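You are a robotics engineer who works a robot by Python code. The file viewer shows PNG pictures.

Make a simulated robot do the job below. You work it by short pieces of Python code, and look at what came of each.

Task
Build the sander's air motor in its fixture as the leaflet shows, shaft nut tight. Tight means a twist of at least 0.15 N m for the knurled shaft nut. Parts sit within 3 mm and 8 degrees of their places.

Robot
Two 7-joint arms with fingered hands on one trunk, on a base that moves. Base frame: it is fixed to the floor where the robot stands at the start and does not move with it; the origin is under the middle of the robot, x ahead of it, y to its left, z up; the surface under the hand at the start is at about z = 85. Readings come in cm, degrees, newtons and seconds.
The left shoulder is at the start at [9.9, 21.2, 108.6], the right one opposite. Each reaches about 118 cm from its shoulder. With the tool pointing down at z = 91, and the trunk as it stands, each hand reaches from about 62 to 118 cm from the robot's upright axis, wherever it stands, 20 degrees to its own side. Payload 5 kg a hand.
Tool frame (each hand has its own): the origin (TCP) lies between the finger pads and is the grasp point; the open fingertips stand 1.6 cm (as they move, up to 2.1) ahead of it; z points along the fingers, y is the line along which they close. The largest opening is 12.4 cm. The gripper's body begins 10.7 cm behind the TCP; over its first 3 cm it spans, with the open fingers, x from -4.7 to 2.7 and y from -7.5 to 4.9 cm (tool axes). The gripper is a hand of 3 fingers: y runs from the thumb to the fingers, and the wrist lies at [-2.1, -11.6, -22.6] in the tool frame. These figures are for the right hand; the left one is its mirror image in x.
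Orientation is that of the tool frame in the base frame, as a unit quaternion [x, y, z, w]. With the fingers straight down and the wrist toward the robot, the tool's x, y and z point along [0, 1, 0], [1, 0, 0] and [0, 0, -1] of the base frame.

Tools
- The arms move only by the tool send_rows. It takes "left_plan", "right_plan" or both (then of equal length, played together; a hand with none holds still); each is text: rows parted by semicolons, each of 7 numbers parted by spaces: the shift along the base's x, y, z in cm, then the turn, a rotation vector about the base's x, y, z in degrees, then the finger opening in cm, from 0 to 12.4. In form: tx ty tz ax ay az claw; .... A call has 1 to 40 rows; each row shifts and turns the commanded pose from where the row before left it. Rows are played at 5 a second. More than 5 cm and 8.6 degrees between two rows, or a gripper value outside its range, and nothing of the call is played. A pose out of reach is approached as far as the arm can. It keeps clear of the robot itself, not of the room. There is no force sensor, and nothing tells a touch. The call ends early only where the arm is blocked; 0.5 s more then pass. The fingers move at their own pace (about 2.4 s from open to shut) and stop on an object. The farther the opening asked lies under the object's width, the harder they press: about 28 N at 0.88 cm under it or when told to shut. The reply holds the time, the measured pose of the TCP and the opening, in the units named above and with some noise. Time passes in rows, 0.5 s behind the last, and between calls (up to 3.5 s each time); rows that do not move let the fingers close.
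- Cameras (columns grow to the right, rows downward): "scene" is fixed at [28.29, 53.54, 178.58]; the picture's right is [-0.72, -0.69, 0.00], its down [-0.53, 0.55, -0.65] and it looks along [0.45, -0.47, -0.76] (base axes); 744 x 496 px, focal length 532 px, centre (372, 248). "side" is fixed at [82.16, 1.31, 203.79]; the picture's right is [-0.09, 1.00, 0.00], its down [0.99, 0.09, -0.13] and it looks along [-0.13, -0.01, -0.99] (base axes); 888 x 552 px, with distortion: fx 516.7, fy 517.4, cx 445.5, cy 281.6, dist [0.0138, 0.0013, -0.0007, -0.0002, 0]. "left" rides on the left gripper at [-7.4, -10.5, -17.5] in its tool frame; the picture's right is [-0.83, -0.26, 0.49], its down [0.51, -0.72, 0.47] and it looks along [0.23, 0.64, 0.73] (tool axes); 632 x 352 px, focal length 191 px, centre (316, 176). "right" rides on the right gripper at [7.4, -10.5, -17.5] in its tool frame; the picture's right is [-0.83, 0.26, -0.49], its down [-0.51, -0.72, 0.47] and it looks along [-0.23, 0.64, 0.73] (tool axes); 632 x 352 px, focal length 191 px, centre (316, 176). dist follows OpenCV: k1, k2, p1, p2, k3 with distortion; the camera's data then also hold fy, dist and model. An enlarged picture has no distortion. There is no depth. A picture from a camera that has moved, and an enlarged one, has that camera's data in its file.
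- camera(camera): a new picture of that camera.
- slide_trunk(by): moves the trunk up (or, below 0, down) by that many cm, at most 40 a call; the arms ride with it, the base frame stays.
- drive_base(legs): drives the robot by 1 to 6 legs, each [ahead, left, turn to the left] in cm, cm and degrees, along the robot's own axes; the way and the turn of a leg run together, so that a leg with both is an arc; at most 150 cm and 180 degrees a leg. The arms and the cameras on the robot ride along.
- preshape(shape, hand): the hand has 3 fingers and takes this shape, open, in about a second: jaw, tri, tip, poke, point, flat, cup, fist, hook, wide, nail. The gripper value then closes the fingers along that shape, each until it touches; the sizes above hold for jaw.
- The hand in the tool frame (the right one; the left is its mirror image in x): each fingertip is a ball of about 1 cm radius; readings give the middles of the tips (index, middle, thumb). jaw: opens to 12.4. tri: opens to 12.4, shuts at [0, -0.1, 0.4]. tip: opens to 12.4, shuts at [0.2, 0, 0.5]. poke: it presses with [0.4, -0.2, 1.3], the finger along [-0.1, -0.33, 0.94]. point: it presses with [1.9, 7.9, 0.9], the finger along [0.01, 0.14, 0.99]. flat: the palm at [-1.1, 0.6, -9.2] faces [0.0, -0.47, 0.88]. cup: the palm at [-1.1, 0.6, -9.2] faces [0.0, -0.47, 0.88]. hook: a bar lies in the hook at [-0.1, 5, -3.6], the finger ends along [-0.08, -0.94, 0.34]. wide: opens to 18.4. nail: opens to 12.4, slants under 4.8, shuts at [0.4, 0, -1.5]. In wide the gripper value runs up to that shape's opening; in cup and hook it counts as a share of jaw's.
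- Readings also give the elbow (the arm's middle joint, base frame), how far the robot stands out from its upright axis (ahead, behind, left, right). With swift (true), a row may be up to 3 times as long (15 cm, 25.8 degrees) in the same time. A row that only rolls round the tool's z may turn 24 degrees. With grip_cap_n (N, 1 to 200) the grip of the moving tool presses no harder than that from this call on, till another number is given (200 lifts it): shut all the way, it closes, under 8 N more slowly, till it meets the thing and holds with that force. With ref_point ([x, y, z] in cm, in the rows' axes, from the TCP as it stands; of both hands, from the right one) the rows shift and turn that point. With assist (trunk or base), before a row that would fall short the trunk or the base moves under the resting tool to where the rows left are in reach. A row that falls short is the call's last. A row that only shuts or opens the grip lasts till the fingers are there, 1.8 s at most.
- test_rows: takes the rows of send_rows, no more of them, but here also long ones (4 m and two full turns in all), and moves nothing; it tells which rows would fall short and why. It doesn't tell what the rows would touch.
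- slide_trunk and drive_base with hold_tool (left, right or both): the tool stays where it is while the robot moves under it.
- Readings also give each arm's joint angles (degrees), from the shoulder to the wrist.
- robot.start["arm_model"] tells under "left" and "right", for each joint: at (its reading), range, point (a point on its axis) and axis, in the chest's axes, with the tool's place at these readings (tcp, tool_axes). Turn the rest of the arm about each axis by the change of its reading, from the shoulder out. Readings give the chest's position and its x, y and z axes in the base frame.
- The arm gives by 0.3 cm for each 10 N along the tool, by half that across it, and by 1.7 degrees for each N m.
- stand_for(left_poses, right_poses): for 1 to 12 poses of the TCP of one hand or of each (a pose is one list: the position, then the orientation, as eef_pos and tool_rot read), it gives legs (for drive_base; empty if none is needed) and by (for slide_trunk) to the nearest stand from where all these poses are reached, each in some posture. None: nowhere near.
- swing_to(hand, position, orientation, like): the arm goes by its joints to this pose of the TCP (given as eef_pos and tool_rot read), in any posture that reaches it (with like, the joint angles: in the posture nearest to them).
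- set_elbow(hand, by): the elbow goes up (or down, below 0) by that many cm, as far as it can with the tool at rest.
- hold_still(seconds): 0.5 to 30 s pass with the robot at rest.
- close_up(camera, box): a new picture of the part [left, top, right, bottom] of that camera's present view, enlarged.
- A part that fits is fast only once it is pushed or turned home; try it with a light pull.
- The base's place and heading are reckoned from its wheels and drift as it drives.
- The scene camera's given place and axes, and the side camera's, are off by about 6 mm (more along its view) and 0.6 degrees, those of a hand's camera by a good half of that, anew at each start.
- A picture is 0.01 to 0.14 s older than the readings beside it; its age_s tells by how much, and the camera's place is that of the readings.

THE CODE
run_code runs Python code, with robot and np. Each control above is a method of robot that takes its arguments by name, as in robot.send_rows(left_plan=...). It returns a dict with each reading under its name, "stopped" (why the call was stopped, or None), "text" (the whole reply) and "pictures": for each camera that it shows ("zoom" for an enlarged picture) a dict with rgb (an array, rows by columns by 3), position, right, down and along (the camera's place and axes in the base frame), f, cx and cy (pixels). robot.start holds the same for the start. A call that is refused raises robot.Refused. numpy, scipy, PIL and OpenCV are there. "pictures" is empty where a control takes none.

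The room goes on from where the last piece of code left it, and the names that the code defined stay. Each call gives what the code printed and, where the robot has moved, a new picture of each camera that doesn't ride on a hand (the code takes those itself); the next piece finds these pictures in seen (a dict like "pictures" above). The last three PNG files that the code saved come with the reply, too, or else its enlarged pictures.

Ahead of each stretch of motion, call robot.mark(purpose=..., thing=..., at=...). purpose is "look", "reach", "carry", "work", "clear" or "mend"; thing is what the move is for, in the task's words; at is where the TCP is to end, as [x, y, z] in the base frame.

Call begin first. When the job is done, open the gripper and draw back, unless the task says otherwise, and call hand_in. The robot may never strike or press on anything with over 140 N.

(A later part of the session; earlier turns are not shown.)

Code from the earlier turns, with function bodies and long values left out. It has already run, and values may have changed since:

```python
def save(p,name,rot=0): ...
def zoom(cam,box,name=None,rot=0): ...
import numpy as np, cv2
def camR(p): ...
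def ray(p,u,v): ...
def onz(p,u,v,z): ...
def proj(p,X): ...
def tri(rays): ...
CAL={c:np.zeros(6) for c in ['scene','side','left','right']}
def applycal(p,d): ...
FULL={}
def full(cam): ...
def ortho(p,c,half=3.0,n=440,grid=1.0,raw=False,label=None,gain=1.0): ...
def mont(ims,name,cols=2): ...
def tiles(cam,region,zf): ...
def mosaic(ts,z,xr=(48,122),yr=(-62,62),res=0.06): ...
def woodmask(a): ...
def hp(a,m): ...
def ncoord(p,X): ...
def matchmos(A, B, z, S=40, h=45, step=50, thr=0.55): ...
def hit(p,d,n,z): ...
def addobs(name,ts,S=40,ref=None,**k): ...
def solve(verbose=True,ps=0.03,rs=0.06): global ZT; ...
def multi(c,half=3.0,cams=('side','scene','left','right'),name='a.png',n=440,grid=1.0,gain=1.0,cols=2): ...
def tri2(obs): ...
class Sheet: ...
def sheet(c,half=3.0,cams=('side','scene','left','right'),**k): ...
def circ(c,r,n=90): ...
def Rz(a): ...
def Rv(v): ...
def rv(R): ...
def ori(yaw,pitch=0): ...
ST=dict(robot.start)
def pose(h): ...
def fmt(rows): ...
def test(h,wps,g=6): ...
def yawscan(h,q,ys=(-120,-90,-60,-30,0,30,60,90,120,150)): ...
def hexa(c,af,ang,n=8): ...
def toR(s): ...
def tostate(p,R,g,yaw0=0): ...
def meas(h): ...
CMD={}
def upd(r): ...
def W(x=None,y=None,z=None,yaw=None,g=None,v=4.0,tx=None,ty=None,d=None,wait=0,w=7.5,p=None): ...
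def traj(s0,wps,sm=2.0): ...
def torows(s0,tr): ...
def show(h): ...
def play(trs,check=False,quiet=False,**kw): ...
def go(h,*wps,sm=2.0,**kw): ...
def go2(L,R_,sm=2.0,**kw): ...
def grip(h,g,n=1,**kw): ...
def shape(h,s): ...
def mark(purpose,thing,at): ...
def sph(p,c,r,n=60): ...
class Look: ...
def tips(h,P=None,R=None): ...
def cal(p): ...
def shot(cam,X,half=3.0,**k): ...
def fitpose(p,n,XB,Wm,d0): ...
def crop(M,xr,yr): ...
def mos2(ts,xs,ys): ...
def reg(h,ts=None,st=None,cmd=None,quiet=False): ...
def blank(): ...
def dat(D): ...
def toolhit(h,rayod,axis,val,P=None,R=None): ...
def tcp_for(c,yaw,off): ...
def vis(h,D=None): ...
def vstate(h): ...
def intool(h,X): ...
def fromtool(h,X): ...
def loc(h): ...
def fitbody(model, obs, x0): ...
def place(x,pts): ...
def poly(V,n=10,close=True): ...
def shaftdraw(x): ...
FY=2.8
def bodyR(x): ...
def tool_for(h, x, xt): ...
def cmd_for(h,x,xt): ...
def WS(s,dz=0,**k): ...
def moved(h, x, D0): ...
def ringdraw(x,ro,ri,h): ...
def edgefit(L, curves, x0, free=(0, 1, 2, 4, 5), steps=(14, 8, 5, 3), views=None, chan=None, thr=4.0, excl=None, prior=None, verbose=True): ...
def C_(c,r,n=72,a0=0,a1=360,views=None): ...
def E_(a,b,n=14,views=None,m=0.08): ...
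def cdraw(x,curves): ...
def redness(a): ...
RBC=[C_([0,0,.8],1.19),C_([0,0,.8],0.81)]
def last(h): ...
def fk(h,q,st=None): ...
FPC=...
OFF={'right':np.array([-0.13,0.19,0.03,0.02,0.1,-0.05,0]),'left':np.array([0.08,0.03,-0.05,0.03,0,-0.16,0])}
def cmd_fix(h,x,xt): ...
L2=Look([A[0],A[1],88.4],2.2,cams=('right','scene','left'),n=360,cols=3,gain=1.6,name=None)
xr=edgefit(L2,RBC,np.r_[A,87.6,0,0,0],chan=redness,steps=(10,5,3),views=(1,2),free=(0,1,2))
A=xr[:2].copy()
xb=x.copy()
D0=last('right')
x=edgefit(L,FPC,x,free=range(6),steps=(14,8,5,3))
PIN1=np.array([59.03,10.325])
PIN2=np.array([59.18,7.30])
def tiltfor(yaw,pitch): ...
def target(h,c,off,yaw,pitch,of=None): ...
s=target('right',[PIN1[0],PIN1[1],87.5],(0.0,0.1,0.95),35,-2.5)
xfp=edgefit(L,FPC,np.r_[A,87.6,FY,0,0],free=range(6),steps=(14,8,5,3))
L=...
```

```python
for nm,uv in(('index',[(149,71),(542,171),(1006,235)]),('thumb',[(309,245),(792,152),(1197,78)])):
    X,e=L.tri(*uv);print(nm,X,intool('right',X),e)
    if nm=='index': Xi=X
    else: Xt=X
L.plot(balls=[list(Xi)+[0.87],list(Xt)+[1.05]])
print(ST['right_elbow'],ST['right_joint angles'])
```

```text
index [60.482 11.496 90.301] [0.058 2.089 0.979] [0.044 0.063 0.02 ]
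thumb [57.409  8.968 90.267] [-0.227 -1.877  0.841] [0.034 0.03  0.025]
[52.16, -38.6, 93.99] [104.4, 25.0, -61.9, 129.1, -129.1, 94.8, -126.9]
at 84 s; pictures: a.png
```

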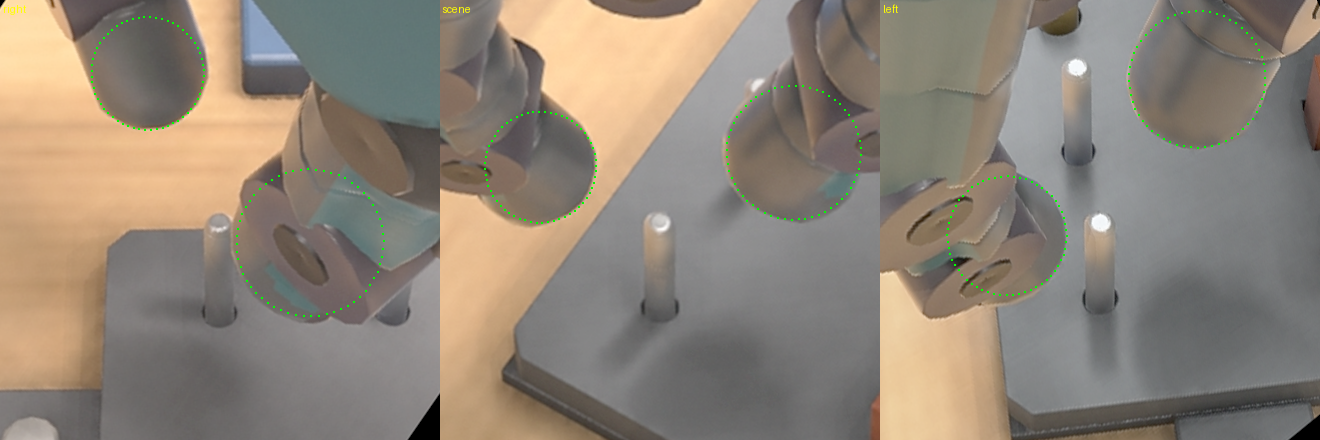

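```python
r=upd(robot.slide_trunk(by=7,hold_tool='both'));show('right');show('left')
print(ST['right_elbow'],ST['right_joint angles'],ST['left_elbow'],ST['chest position'],ST['chest axes'])
loc('right');blank()
```

```text
right t 86.2 meas [58.98 10.21 91.12 35.23  1.3  -1.97  1.9 ] err [-0.06  0.16  0.11  0.25 -0.03  0.03] tips [[0.2, 1.95, 0.5], [-1.21, -0.4, -5.58], [0.1, -2.15, 0.23]]
left t 86.2 meas [ 73.04  25.03  94.62 -29.74  -0.2   -0.12   3.58] err [ 0.04  0.03 -0.38  0.26 -0.2  -0.12] tips [[-0.36, 2.74, -1.47], [1.36, -0.28, -5.74], [-0.29, -2.91, -1.68]]
[49.09, -39.95, 97.35] [97.0, 27.1, -66.6, 127.9, -135.1, 89.0, -128.1] [32.37, 62.56, 108.69] [6.97, 0.05, 116.36] [[0.8402, 0.0, -0.5422], [0.0, 1.0, 0.0], [0.5422, 0.0, 0.8402]]
right n 180 vis [58.79 10.23 91.09 35.32  1.4  -2.01] vis-cmd [-0.25  0.18  0.08  0.34  0.07 -0.01] vis-read [-0.19  0.02 -0.03  0.09  0.1  -0.04]
at 86 s; pictures: scene, side, z.png
```

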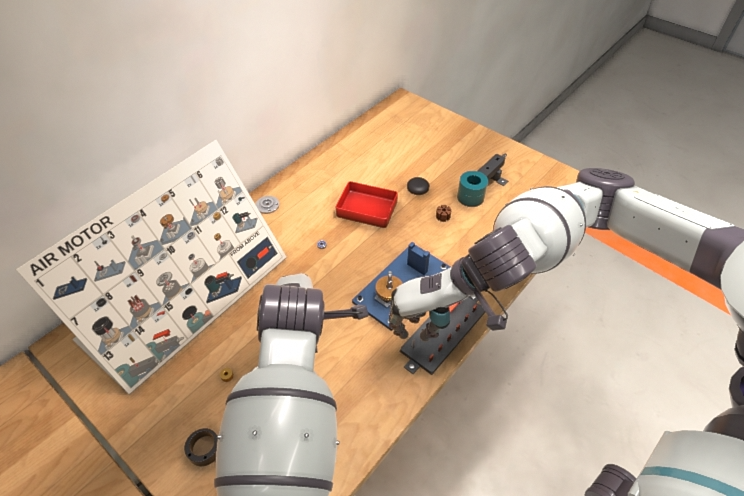

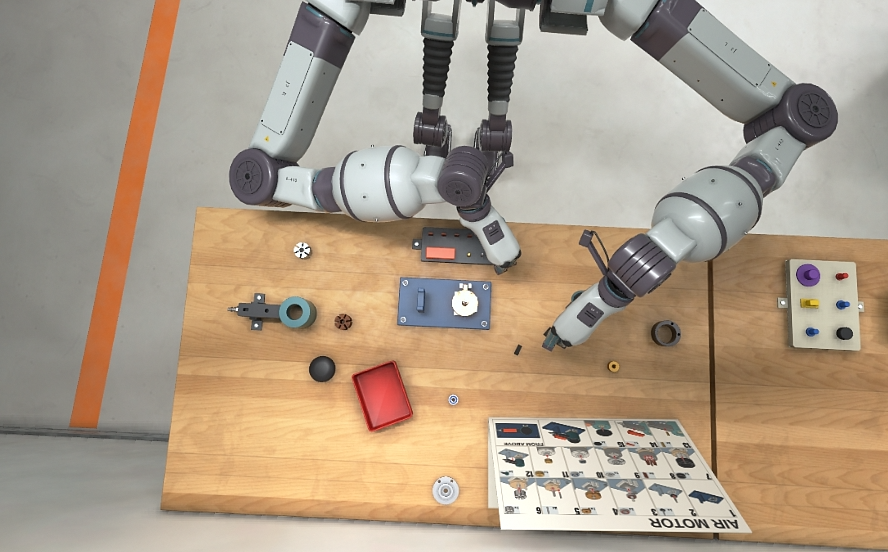

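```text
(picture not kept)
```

```python
PINCH=np.array([-0.06,0.2,0.92])
def shift_to(h,off,X): return np.array(X)-fromtool(h,off)
d=shift_to('right',PINCH,[PIN1[0],PIN1[1],87.5]);print(d)
r=go('right',W(d=[d[0],d[1],-0.8],v=0.6),W(d=[0,0,d[2]+0.8],g=1.6,v=0.8))
loc('right');print(shift_to('right',PINCH,[PIN1[0],PIN1[1],87.5]),intool('right',[PIN1[0],PIN1[1],87.5]))
L=Look([PIN1[0],PIN1[1],87.3],3,cams=('right','scene'),n=440,cols=2,gain=1.6,draw=[circ([PIN1[0],PIN1[1],88.41],.2,12)])
```

```text
[ 0.01   0.006 -2.681]
right t 87.9 meas [58.83 10.16 88.46 35.23  1.3  -1.97  1.59] err [-0.22  0.1   0.13  0.25 -0.03  0.03] tips [[0.23, 1.78, 0.5], [-1.16, -0.37, -5.75], [-0.01, -1.85, 0.24]]
right n 186 vis [58.69 10.13 88.45 35.34  1.42 -2.01] vis-cmd [-0.36  0.06  0.11  0.36  0.09 -0.02] vis-read [-0.14 -0.03 -0.01  0.11  0.12 -0.05]
[ 0.11   0.11  -0.037] [-0.033  0.351  0.963]
at 88 s; pictures: scene, side, a.png
```

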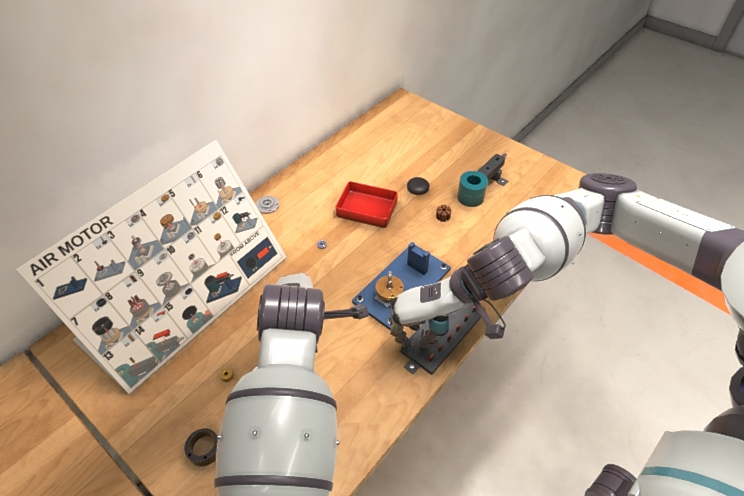

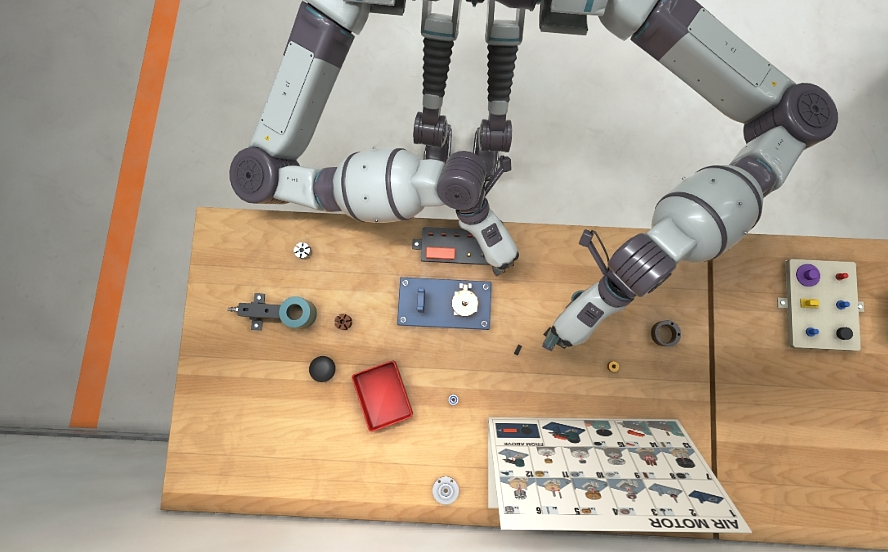

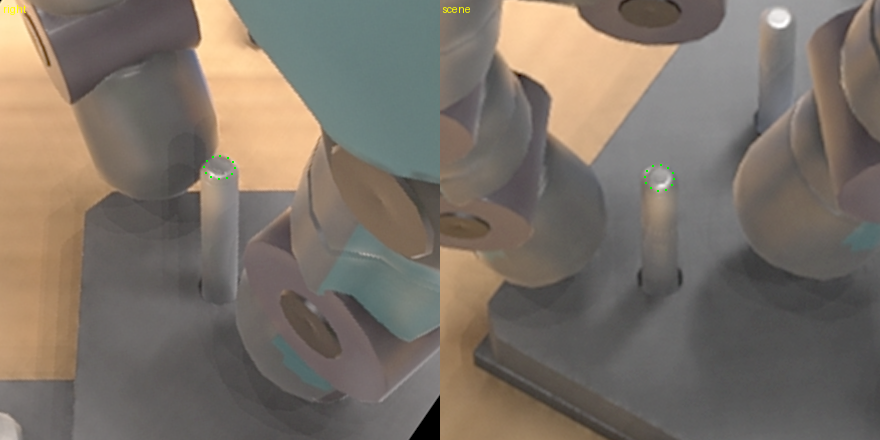

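```python
r=go('right',W(d=[0.12,0.10,0],g=1.1),sm=1,quiet=True,grip_cap_n=6)
r=grip('right',0,n=4,grip_cap_n=6)
loc('right');print(intool('right',[PIN1[0],PIN1[1],87.5]))
L=Look([PIN1[0],PIN1[1],87.3],3,cams=('right','scene'),n=440,cols=2,gain=1.6,draw=[circ([PIN1[0],PIN1[1],88.41],.2,12)])
```

```text
right t 91.0 meas [59.02 10.34 88.64 35.23  1.3  -1.97  0.  ] err [-0.15  0.18  0.31  0.25 -0.03  0.03] tips [[0.34, 0.99, 0.6], [-1.16, -0.54, -6.92], [-0.03, -1.01, 0.46]]
right n 185 vis [58.8  10.36 88.56 35.33  1.42 -2.03] vis-cmd [-0.37  0.2   0.23  0.35  0.09 -0.03] vis-read [-0.22  0.02 -0.08  0.1   0.12 -0.06]
[-0.161  0.121  1.068]
at 91 s; pictures: scene, side, a.png
```

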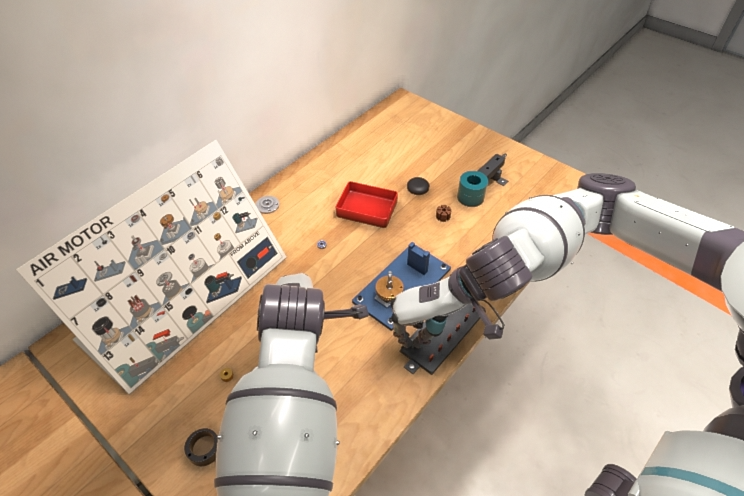

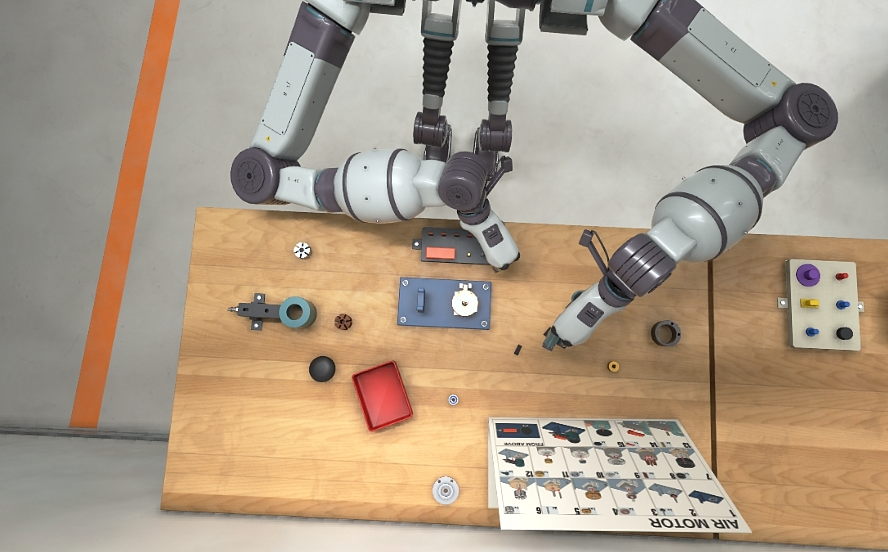

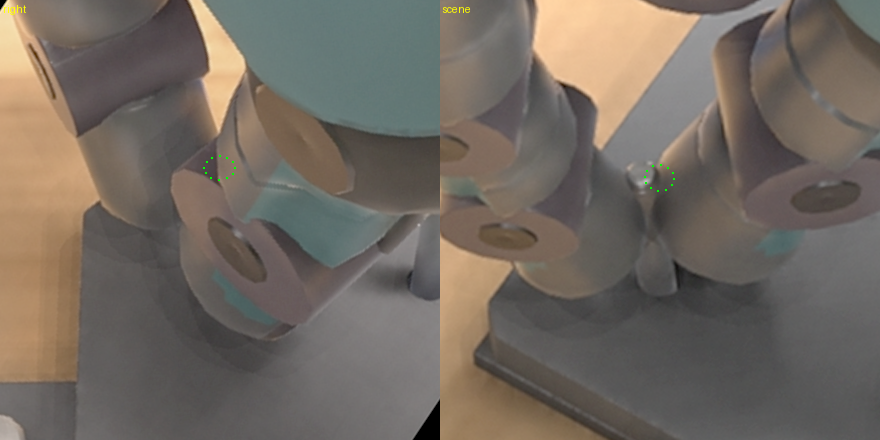

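```python
H1=place(xfp,[2.42*np.cos(np.radians(145)),2.42*np.sin(np.radians(145)),1.3])[0];H2=place(xfp,[2.42*np.cos(np.radians(215)),2.42*np.sin(np.radians(215)),1.3])[0];print(H1,H2)
mark('carry','pin',[H1[0],H1[1],92])
r=go('right',W(d=[-0.05,-0.03,1.4],v=0.45),W(d=[0,0,1.6],v=0.8))
loc('right');loc('left')
L=Look([PIN1[0],PIN1[1],89.5],3,cams=('right','scene','left'),n=440,cols=3,gain=1.6)
```

```text
[68.687  5.646 89.032] [68.841  2.874 89.038]
right t 92.9 meas [58.9  10.23 91.47 35.23  1.3  -1.97  0.  ] err [-0.22  0.1   0.14  0.25 -0.03  0.03] tips [[0.34, 0.99, 0.6], [-1.38, -0.34, -7.04], [-0.03, -1.01, 0.46]]
right n 181 vis [58.84 10.27 91.47 35.32  1.43 -2.06] vis-cmd [-0.28  0.14  0.13  0.34  0.09 -0.06] vis-read [-0.06  0.04 -0.    0.09  0.12 -0.09]
left n 192 vis [ 72.93  24.98  94.58 -29.77  -0.15  -0.05] vis-cmd [-0.07 -0.02 -0.42  0.23 -0.15 -0.05] vis-read [-0.09 -0.05 -0.12 -0.03  0.05  0.07]
at 93 s; pictures: scene, side, a.png
```

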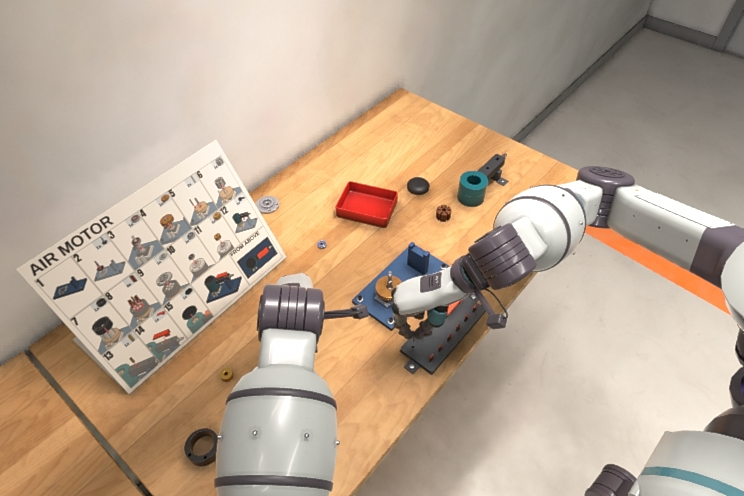

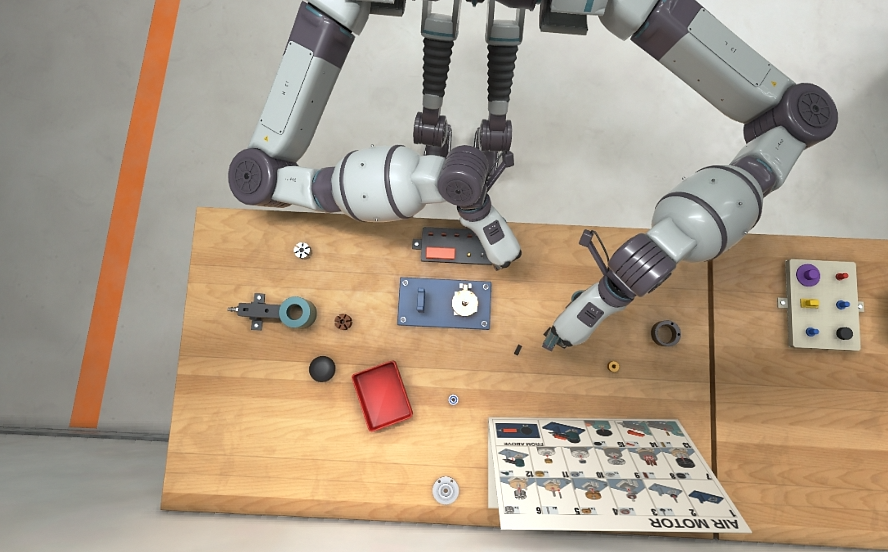

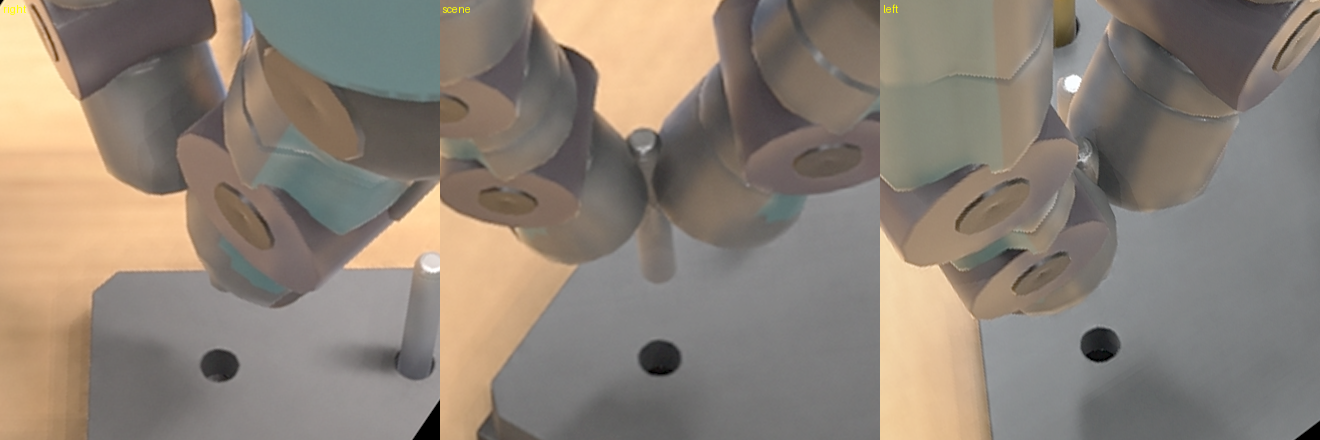

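```python
T,e=L.tri((644,143),(1082,151));B,e2=L.tri((658,269),(224,277));print(T,e,B,e2,np.linalg.norm(T-B),intool('right',T),intool('right',B))
def rodpose(B,T,yaw=0):
    z=(T-B)/np.linalg.norm(T-B);ax=np.cross([0,0,1],z);t=ax/np.linalg.norm(ax)*np.degrees(np.arccos(z[2]));return np.r_[B,yaw,t[0],t[1]]
x=rodpose(B,T);print(x)
xb=x.copy();D0=last('right')
s=cmd_fix('right',x,np.r_[H1[:2],89.65,0,0,0]);print(s)
r=go('right',W(d=[1,-0.5,2.3],v=2),WS(s,1.0,v=2.5),WS(s,v=0.6),sm=3,check=True)
loc('right');loc('left');x=moved('right',xb,D0);print(x)
PL=np.linalg.norm(T-B)
def pindraw(x,Ln=None,r=0.24): return [place(x,circ([0,0,0],r,14)),place(x,circ([0,0,Ln or PL],r,14))]
L=Look([H1[0],H1[1],90.6],2.6,cams=('right','scene','left'),n=440,cols=3,gain=1.6,draw=pindraw(x))
```

```text
[59.258 10.363 91.331] [0.001 0.001] [59.099 10.263 88.021] [0. 0.] 3.315002534870792 [-0.166  0.382  0.152] [-0.156  0.05   3.451]
[59.099 10.263 88.021  0.    -1.742  2.737]
[68.398  5.363 93.048 35.303  3.07  -4.745  0.   ]
right t 95.2 meas [68.33  5.61 93.21 35.54  3.02 -4.65  0.  ] err [-0.07  0.25  0.16  0.23 -0.05  0.09] tips [[0.34, 0.99, 0.6], [-1.38, -0.34, -7.04], [-0.03, -1.01, 0.46]]
right n 183 vis [68.21  5.57 93.25 35.53  3.25 -4.62] vis-cmd [-0.19  0.2   0.2   0.22  0.18  0.13] vis-read [-0.12 -0.04  0.04 -0.01  0.23  0.03]
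left n 182 vis [ 72.93  24.97  94.57 -29.78  -0.15  -0.05] vis-cmd [-0.07 -0.03 -0.43  0.22 -0.15 -0.05] vis-read [-0.09 -0.06 -0.13 -0.03  0.05  0.07]
[68.621  5.664 89.818  0.209  0.067  0.168]
at 95 s; pictures: scene, side, a.png
```

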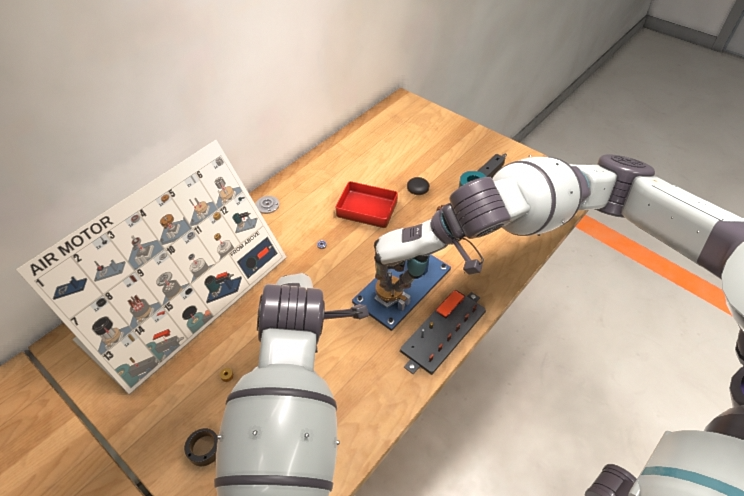

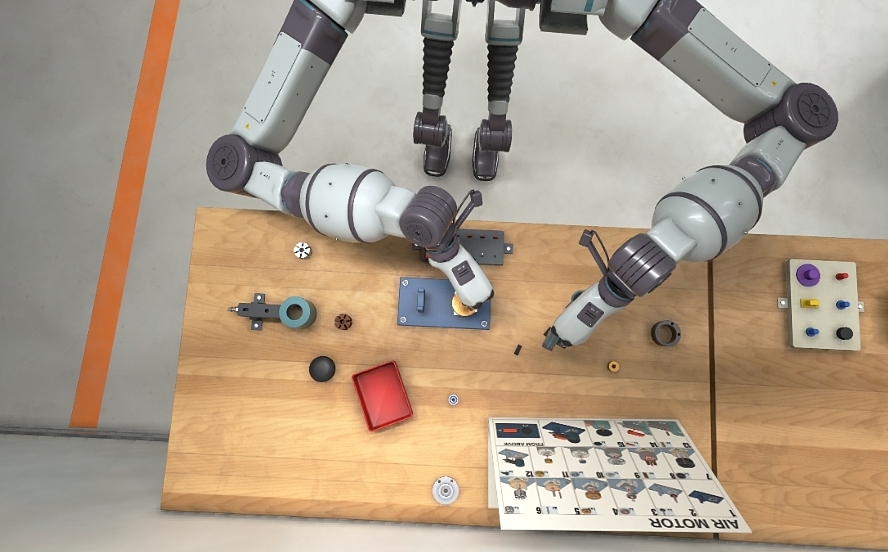

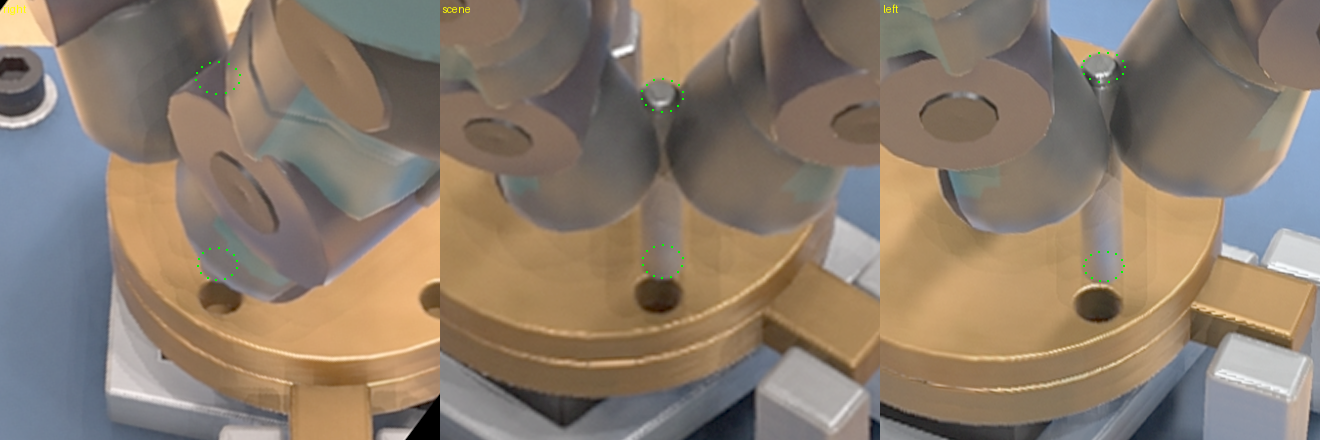

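```python
d=np.r_[H1[:2],89.22]-x[:3]+[-0.02,0,0];print(d)
r=go('right',W(d=d,v=0.3))
loc('right');x=moved('right',xb,D0);print(x)
L=Look([H1[0],H1[1],89.3],1.3,cams=('right','scene','left'),n=400,cols=3,gain=1.6,draw=pindraw(x)+[circ(H1,.3,16)])
```

```text
[ 0.046 -0.018 -0.598]
right t 96.3 meas [68.28  5.63 92.48 35.54  3.18 -4.6   0.  ] err [-0.16  0.28  0.03  0.23  0.11  0.14] tips [[0.34, 0.99, 0.6], [-1.38, -0.34, -7.04], [-0.03, -1.01, 0.46]]
right n 182 vis [68.19  5.59 92.52 35.52  3.27 -4.63] vis-cmd [-0.25  0.24  0.07  0.22  0.2   0.12] vis-read [-0.09 -0.04  0.04 -0.01  0.09 -0.03]
[68.602  5.689 89.089  0.206  0.078  0.157]
at 96 s; pictures: scene, side, a.png
```

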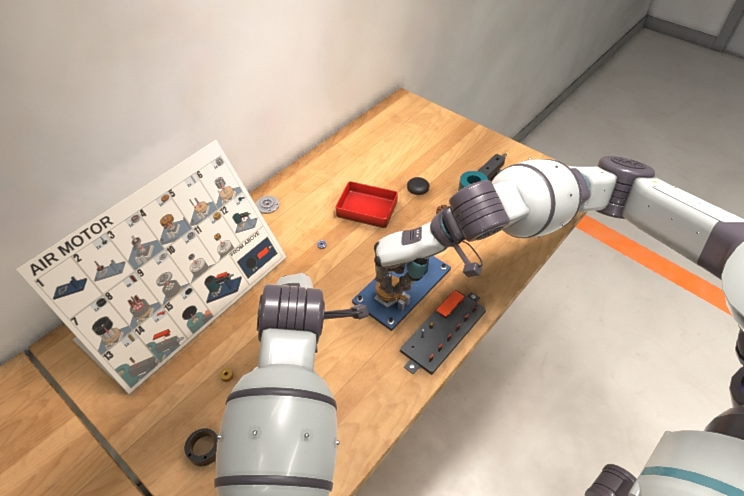

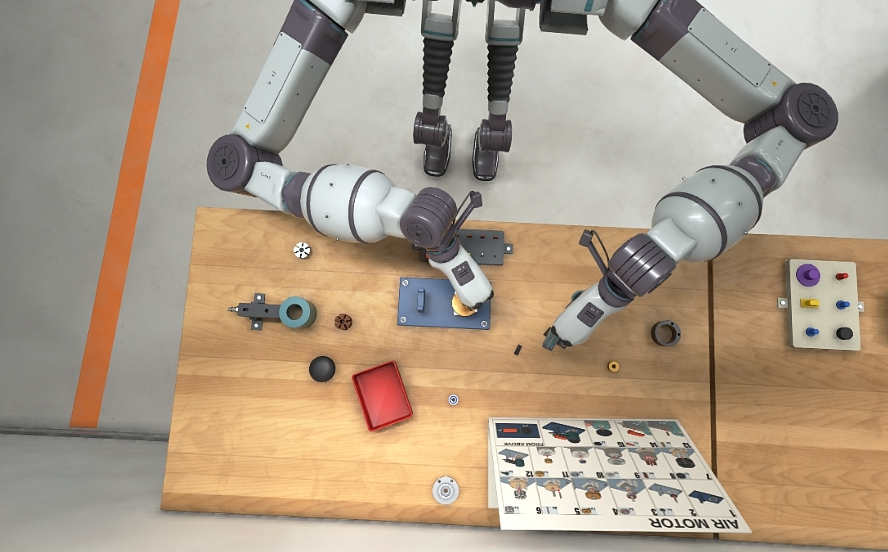

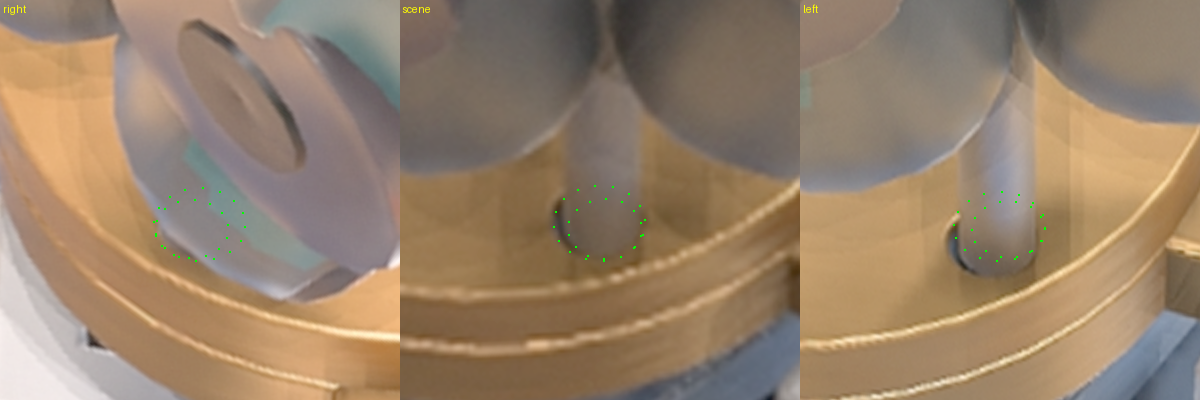

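```python
src='''
def stamp(z):
    h=z['cam']
    if h in('left','right'):
        D=last(h);z['position']=D['C'].copy();z['right'],z['down'],z['along']=D['RC'].T;z['d']=np.zeros(6)
    else: z['d']=CAL[h].copy()
    return z
def shot(cam,X,half=3.0,maxz=8):
    if cam not in FULL: full(cam)
    p=FULL[cam];H,W_=p['rgb'].shape[:2];q=cal(stamp(dict(p)))
    uv=proj(q,X);dist=(np.array(X)-q['position'])@q['along']
    k=1+0.5*(((uv[0]-p['cx'])**2+(uv[1]-p['cy'])**2)/p['f']**2)
    hh=max(half*p['f']/dist*k,H/2/maxz);hh=min(hh,H/2);hw=hh*W_/H
    u=np.clip(uv[0],hw,W_-hw);v=np.clip(uv[1],hh,H-hh)
    z=dict(robot.close_up(camera=cam,box=[int(round(u-hw)),int(round(v-hh)),int(round(u+hw)),int(round(v+hh))])['pictures']['zoom']);z['cam']=cam
    return stamp(z)
'''
open('h15.py','w').write(src); exec(src)
r=go('right',W(d=[0.13,-0.06,0],v=0.1),W(d=[0,0,-0.35],v=0.15))
loc('right');x=moved('right',xb,D0);print(x)
L=Look([H1[0],H1[1],90.2],2.2,cams=('scene','left'),n=440,cols=2,gain=1.6,draw=pindraw(x)+[circ(H1,.3,16)])
```

```text
right t 97.8 meas [68.5   5.47 92.26 35.54  3.18 -4.6   0.  ] err [-0.07  0.18  0.16  0.23  0.11  0.14] tips [[0.34, 0.99, 0.6], [-1.38, -0.34, -7.04], [-0.03, -1.01, 0.46]]
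right n 184 vis [68.37  5.43 92.19 35.52  3.26 -4.59] vis-cmd [-0.2   0.14  0.1   0.22  0.19  0.15] vis-read [-0.13 -0.04 -0.07 -0.02  0.09  0.01]
[68.777  5.524 88.766  0.204  0.075  0.19 ]
at 98 s; pictures: scene, side, a.png
```

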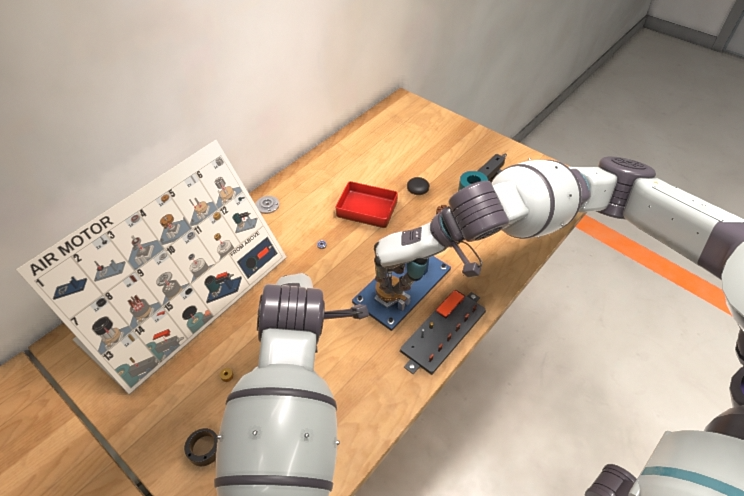

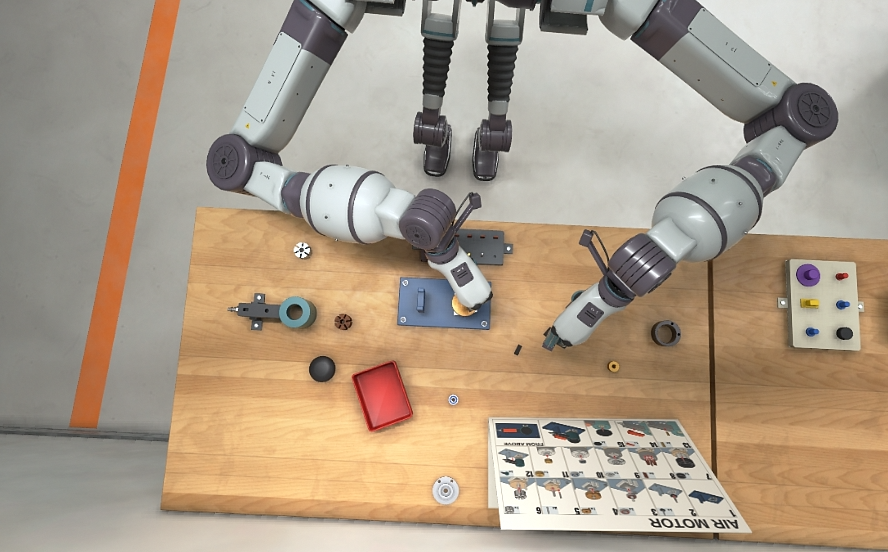

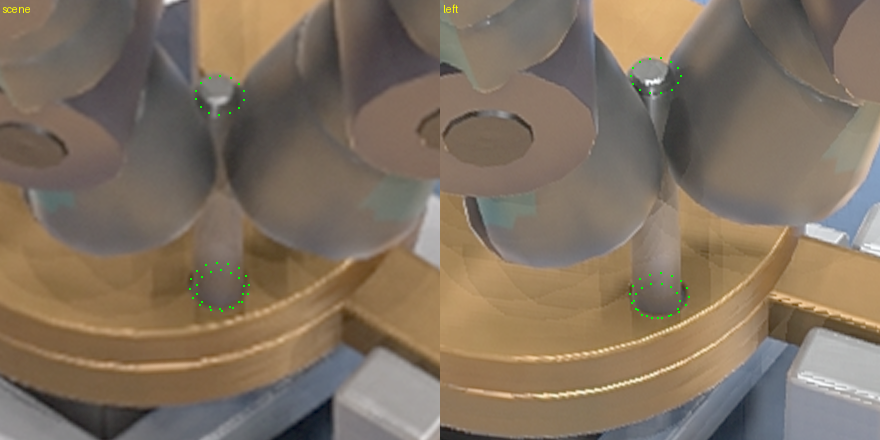

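```python
r=go('right',W(d=[-0.06,0.07,-0.15],v=0.15),W(d=[0,0,-0.45],v=0.2))
loc('right');x=moved('right',xb,D0);print(x)
L=Look([H1[0],H1[1],90.2],2.2,cams=('scene','left'),n=440,cols=2,gain=1.6,draw=pindraw(x)+[circ(H1,.3,16)])
```

```text
right t 99.1 meas [68.26  5.55 91.86 35.54  3.18 -4.6   0.  ] err [-0.25  0.19  0.36  0.23  0.11  0.14] tips [[0.25, 1.07, 0.57], [-1.38, -0.34, -7.04], [-0.03, -1.01, 0.46]]
right n 187 vis [68.22  5.57 91.87 35.55  3.32 -4.65] vis-cmd [-0.3   0.22  0.37  0.25  0.25  0.09] vis-read [-0.04  0.02  0.01  0.02  0.14 -0.05]
[68.63   5.674 88.439  0.24   0.129  0.127]
at 99 s; pictures: scene, side, a.png
```

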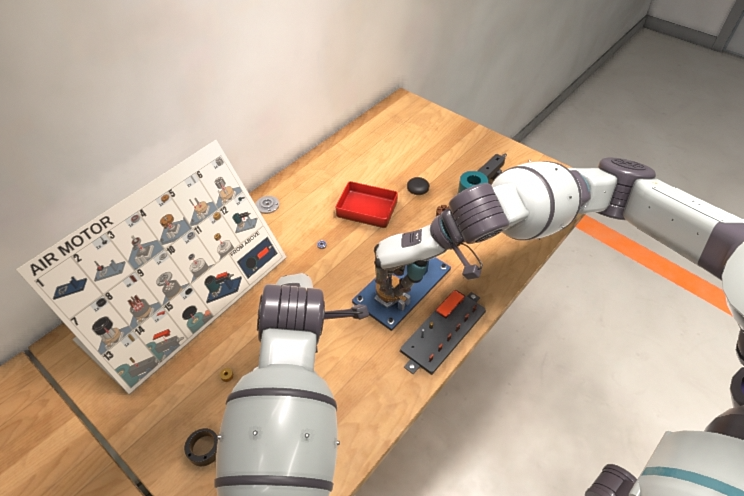

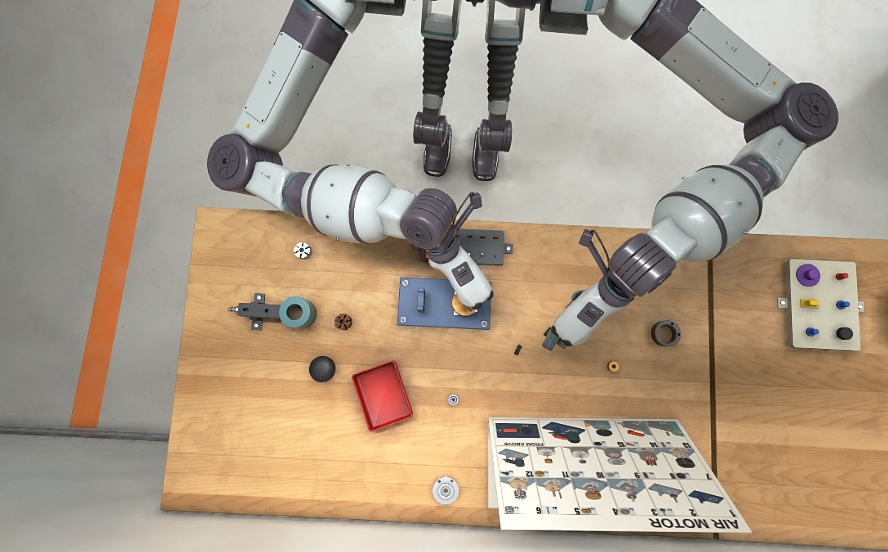

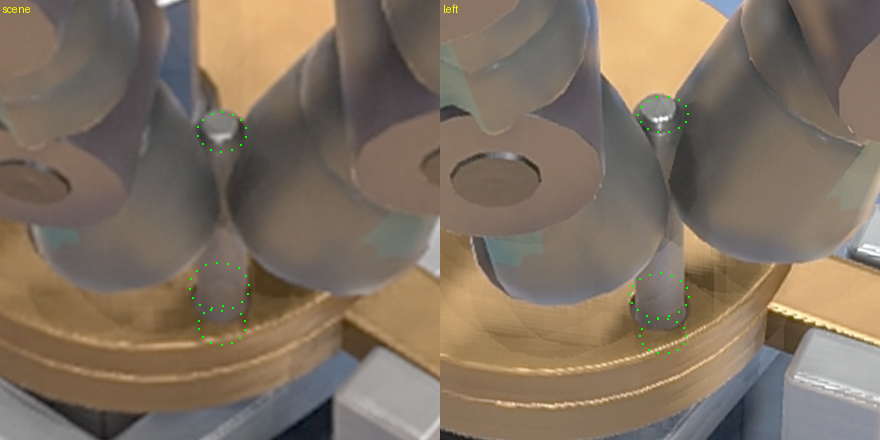

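```python
PINCH=np.array([-0.09,0.30,1.0])
OFFR=np.array([-0.3,0.15,0.12,0.3,0.1,0,0])
mark('clear','pin',[68.4,5.4,96])
r=go('right',W(d=[0,0,0.27],v=0.3),sm=1,quiet=True)
r=go('right',W(g=2.0,wait=2),sm=1,quiet=True,grip_cap_n=200)
s=target('right',[PIN2[0],PIN2[1],87.5],PINCH,-25,-2.5,OFFR);print(s)
mark('reach','pin',s)
r=go('right',W(z=95.5,v=2),W(d=[-4,0.8,0.3],yaw=15,v=2.5),WS(s,3.5,v=2.5),WS(s,0.0,g=1.7,v=0.9),check=True)
print(ST['right_elbow'],ST['right_joint angles'])
loc('right');print(shift_to('right',PINCH,[PIN2[0],PIN2[1],87.5]),intool('right',[PIN2[0],PIN2[1],87.5]))
L=Look([A[0],A[1],90],4.2,cams=('side','scene','left'),n=440,cols=3,gain=1.3,name=None)
xfp=edgefit(L,FPC,xfp,free=range(6),steps=(8,5,3));L.plot('a.png',draw=cdraw(xfp,FPC))
L2=Look([PIN2[0],PIN2[1],87.3],3,cams=('right','left'),n=360,cols=2,gain=1.6,name='b.png',draw=[circ([PIN2[0],PIN2[1],88.41],.2,12)])
```

```text
[ 59.207   7.377  88.366 -25.3    -1.157  -2.266   2.   ]
right t 106.5 meas [ 59.06   7.51  88.67 -25.    -1.23  -2.55   1.52] err [-0.15  0.13  0.3   0.3  -0.07 -0.28] tips [[0.15, 1.76, 0.58], [-1.27, -0.39, -5.53], [0.02, -1.97, 0.34]]
[55.46, -32.45, 116.55] [124.7, 17.3, -98.5, 123.4, -123.3, 108.5, -51.8]
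right n 175 vis [ 59.1    7.82  88.66 -25.09  -1.24  -2.73] vis-cmd [-0.11  0.45  0.29  0.21 -0.08 -0.46] vis-read [ 0.04  0.31 -0.01 -0.08 -0.01 -0.18]
[-0.199 -0.294 -0.174] [-0.441  0.236  1.17 ]
fit [70.757  4.35  87.75   3.069 -0.056 -0.271] inliers {0: '93/108', 1: '118/122', 2: '17/24'}
at 106 s; pictures: scene, side, a.png, b.png
```

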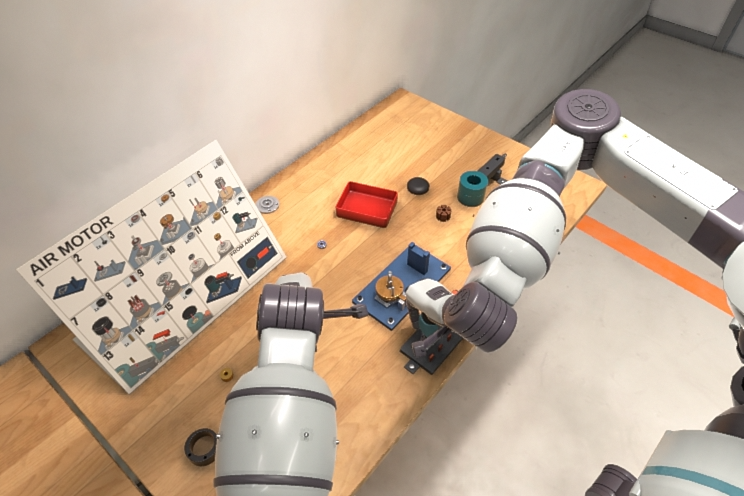

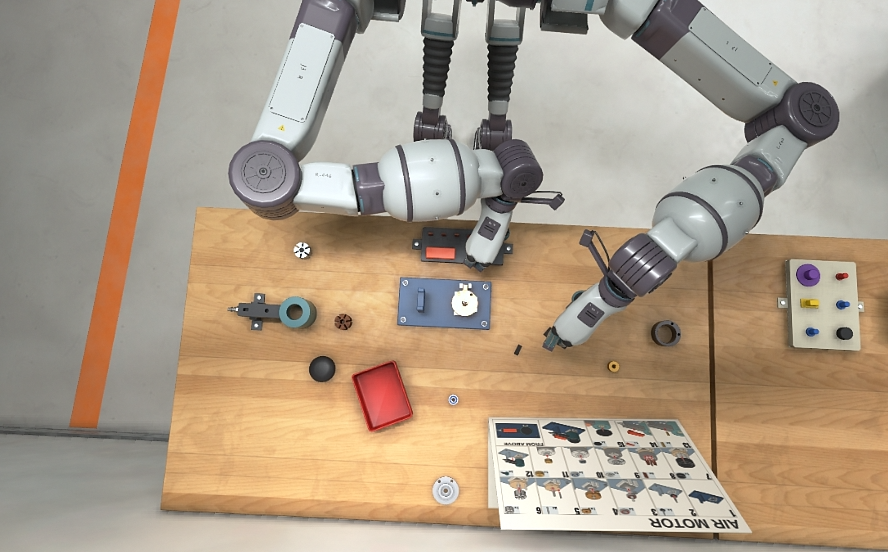

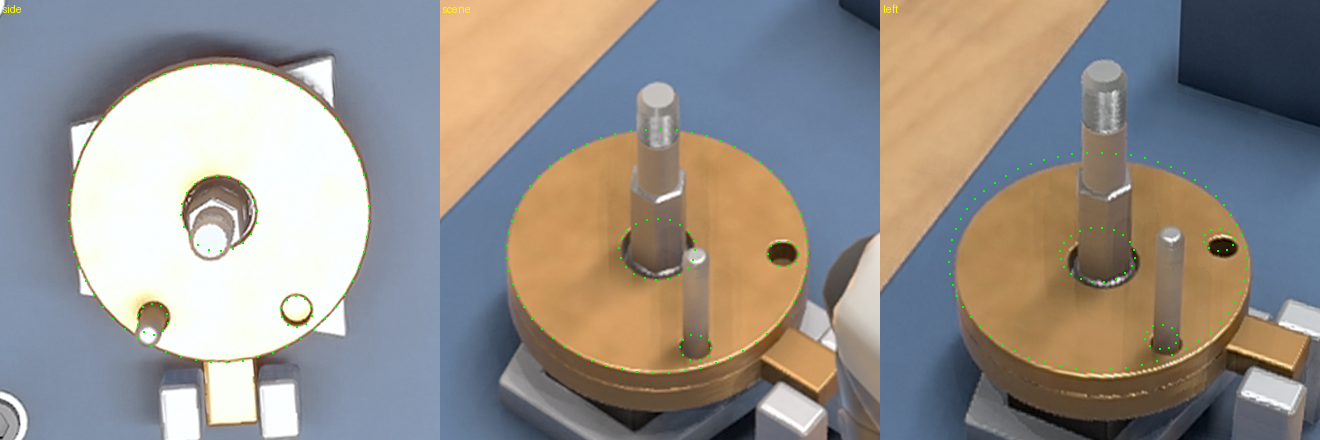

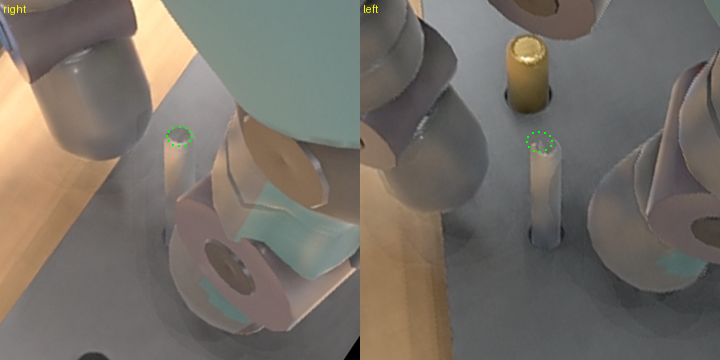

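```python
P2=np.r_[PIN2,87.5]
d=shift_to('right',PINCH,P2)
r=go('right',W(d=d,g=1.2,v=0.25),grip_cap_n=6)
loc('right');print(shift_to('right',PINCH,P2),intool('right',P2));blank()
```

```text
right t 107.8 meas [ 58.83   7.34  88.35 -25.    -1.23  -2.55   1.07] err [-0.18  0.26  0.16  0.3  -0.07 -0.28] tips [[0.24, 1.7, 0.59], [-1.27, -0.39, -5.53], [0.0, -1.74, 0.34]]
right n 174 vis [ 58.94   7.53  88.48 -25.09  -1.19  -2.74] vis-cmd [-0.07  0.45  0.29  0.21 -0.03 -0.47] vis-read [ 0.11  0.19  0.13 -0.09  0.04 -0.19]
[-0.039  0.001  0.003] [-0.106  0.264  0.995]
at 108 s; pictures: scene, side, z.png
```

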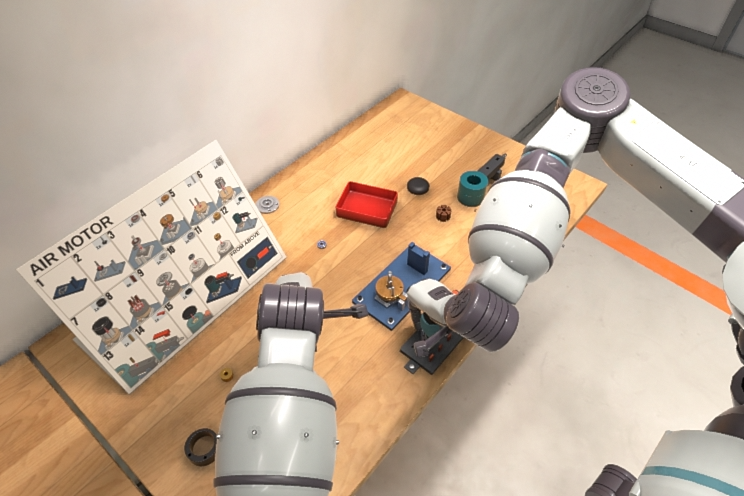

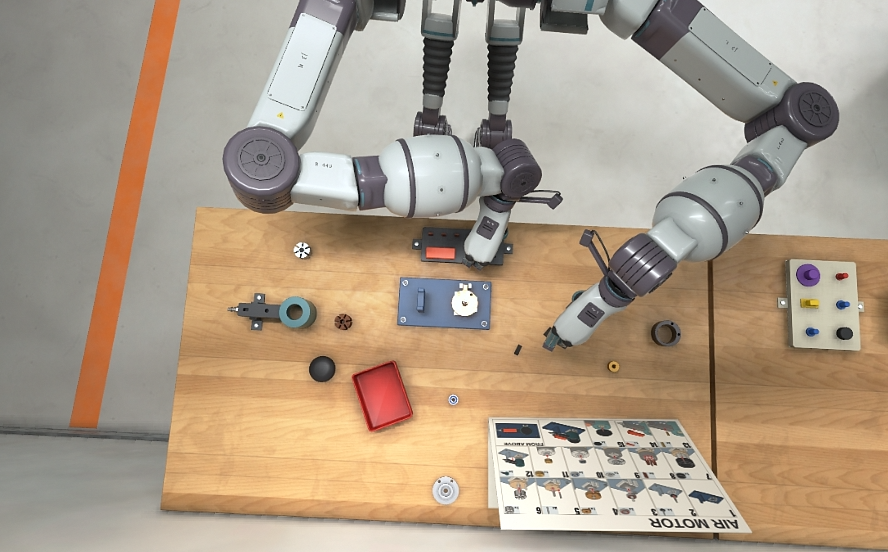

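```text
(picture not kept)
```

```python
r=grip('right',0,n=3,grip_cap_n=6)
H2=place(xfp,[2.42*np.cos(np.radians(215)),2.42*np.sin(np.radians(215)),1.3])[0];print(H2)
loc('right');xb=np.r_[PIN2,88.41-PL,0,0,0];D0=last('right')
mark('carry','pin',[H2[0],H2[1],92])
r=go('right',W(d=[0,0,1.4],v=0.45),W(d=[1,-0.5,3.2],v=1.3))
loc('right');loc('left');x=moved('right',xb,D0);print(x)
L=Look(place(x,[0,0,1.6])[0],2.6,cams=('right','scene','left'),n=440,cols=3,gain=1.6,draw=pindraw(x))
```

```text
right t 109.1 meas [ 58.91   7.17  88.21 -25.    -1.23  -2.55   0.01] err [-0.1   0.09  0.02  0.3  -0.07 -0.28] tips [[0.39, 0.93, 0.6], [-1.22, -0.53, -6.33], [0.04, -1.22, 0.24]]
[68.846  2.859 89.043]
right n 167 vis [ 58.91   7.46  88.29 -25.08  -1.22  -2.65] vis-cmd [-0.1   0.37  0.1   0.22 -0.07 -0.38] vis-read [-0.    0.29  0.08 -0.07  0.01 -0.1 ]
right t 111.1 meas [ 59.89   6.76  93.03 -25.16  -1.29  -2.45   0.01] err [-0.12  0.18  0.24  0.14 -0.14 -0.19] tips [[0.44, 0.69, 0.66], [-1.17, -0.24, -7.18], [0.04, -1.22, 0.24]]
right n 173 vis [ 59.89   7.    92.97 -25.05  -1.21  -2.59] vis-cmd [-0.12  0.42  0.18  0.25 -0.05 -0.32] vis-read [-0.    0.24 -0.06  0.11  0.08 -0.14]
left n 192 vis [ 72.95  24.96  94.55 -29.79  -0.16  -0.03] vis-cmd [-0.05 -0.04 -0.45  0.21 -0.16 -0.03] vis-read [-0.02  0.05 -0.07 -0.05  0.04  0.09]
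[60.161  6.846 89.777  0.026  0.012  0.059]
at 111 s; pictures: scene, side, a.png
```

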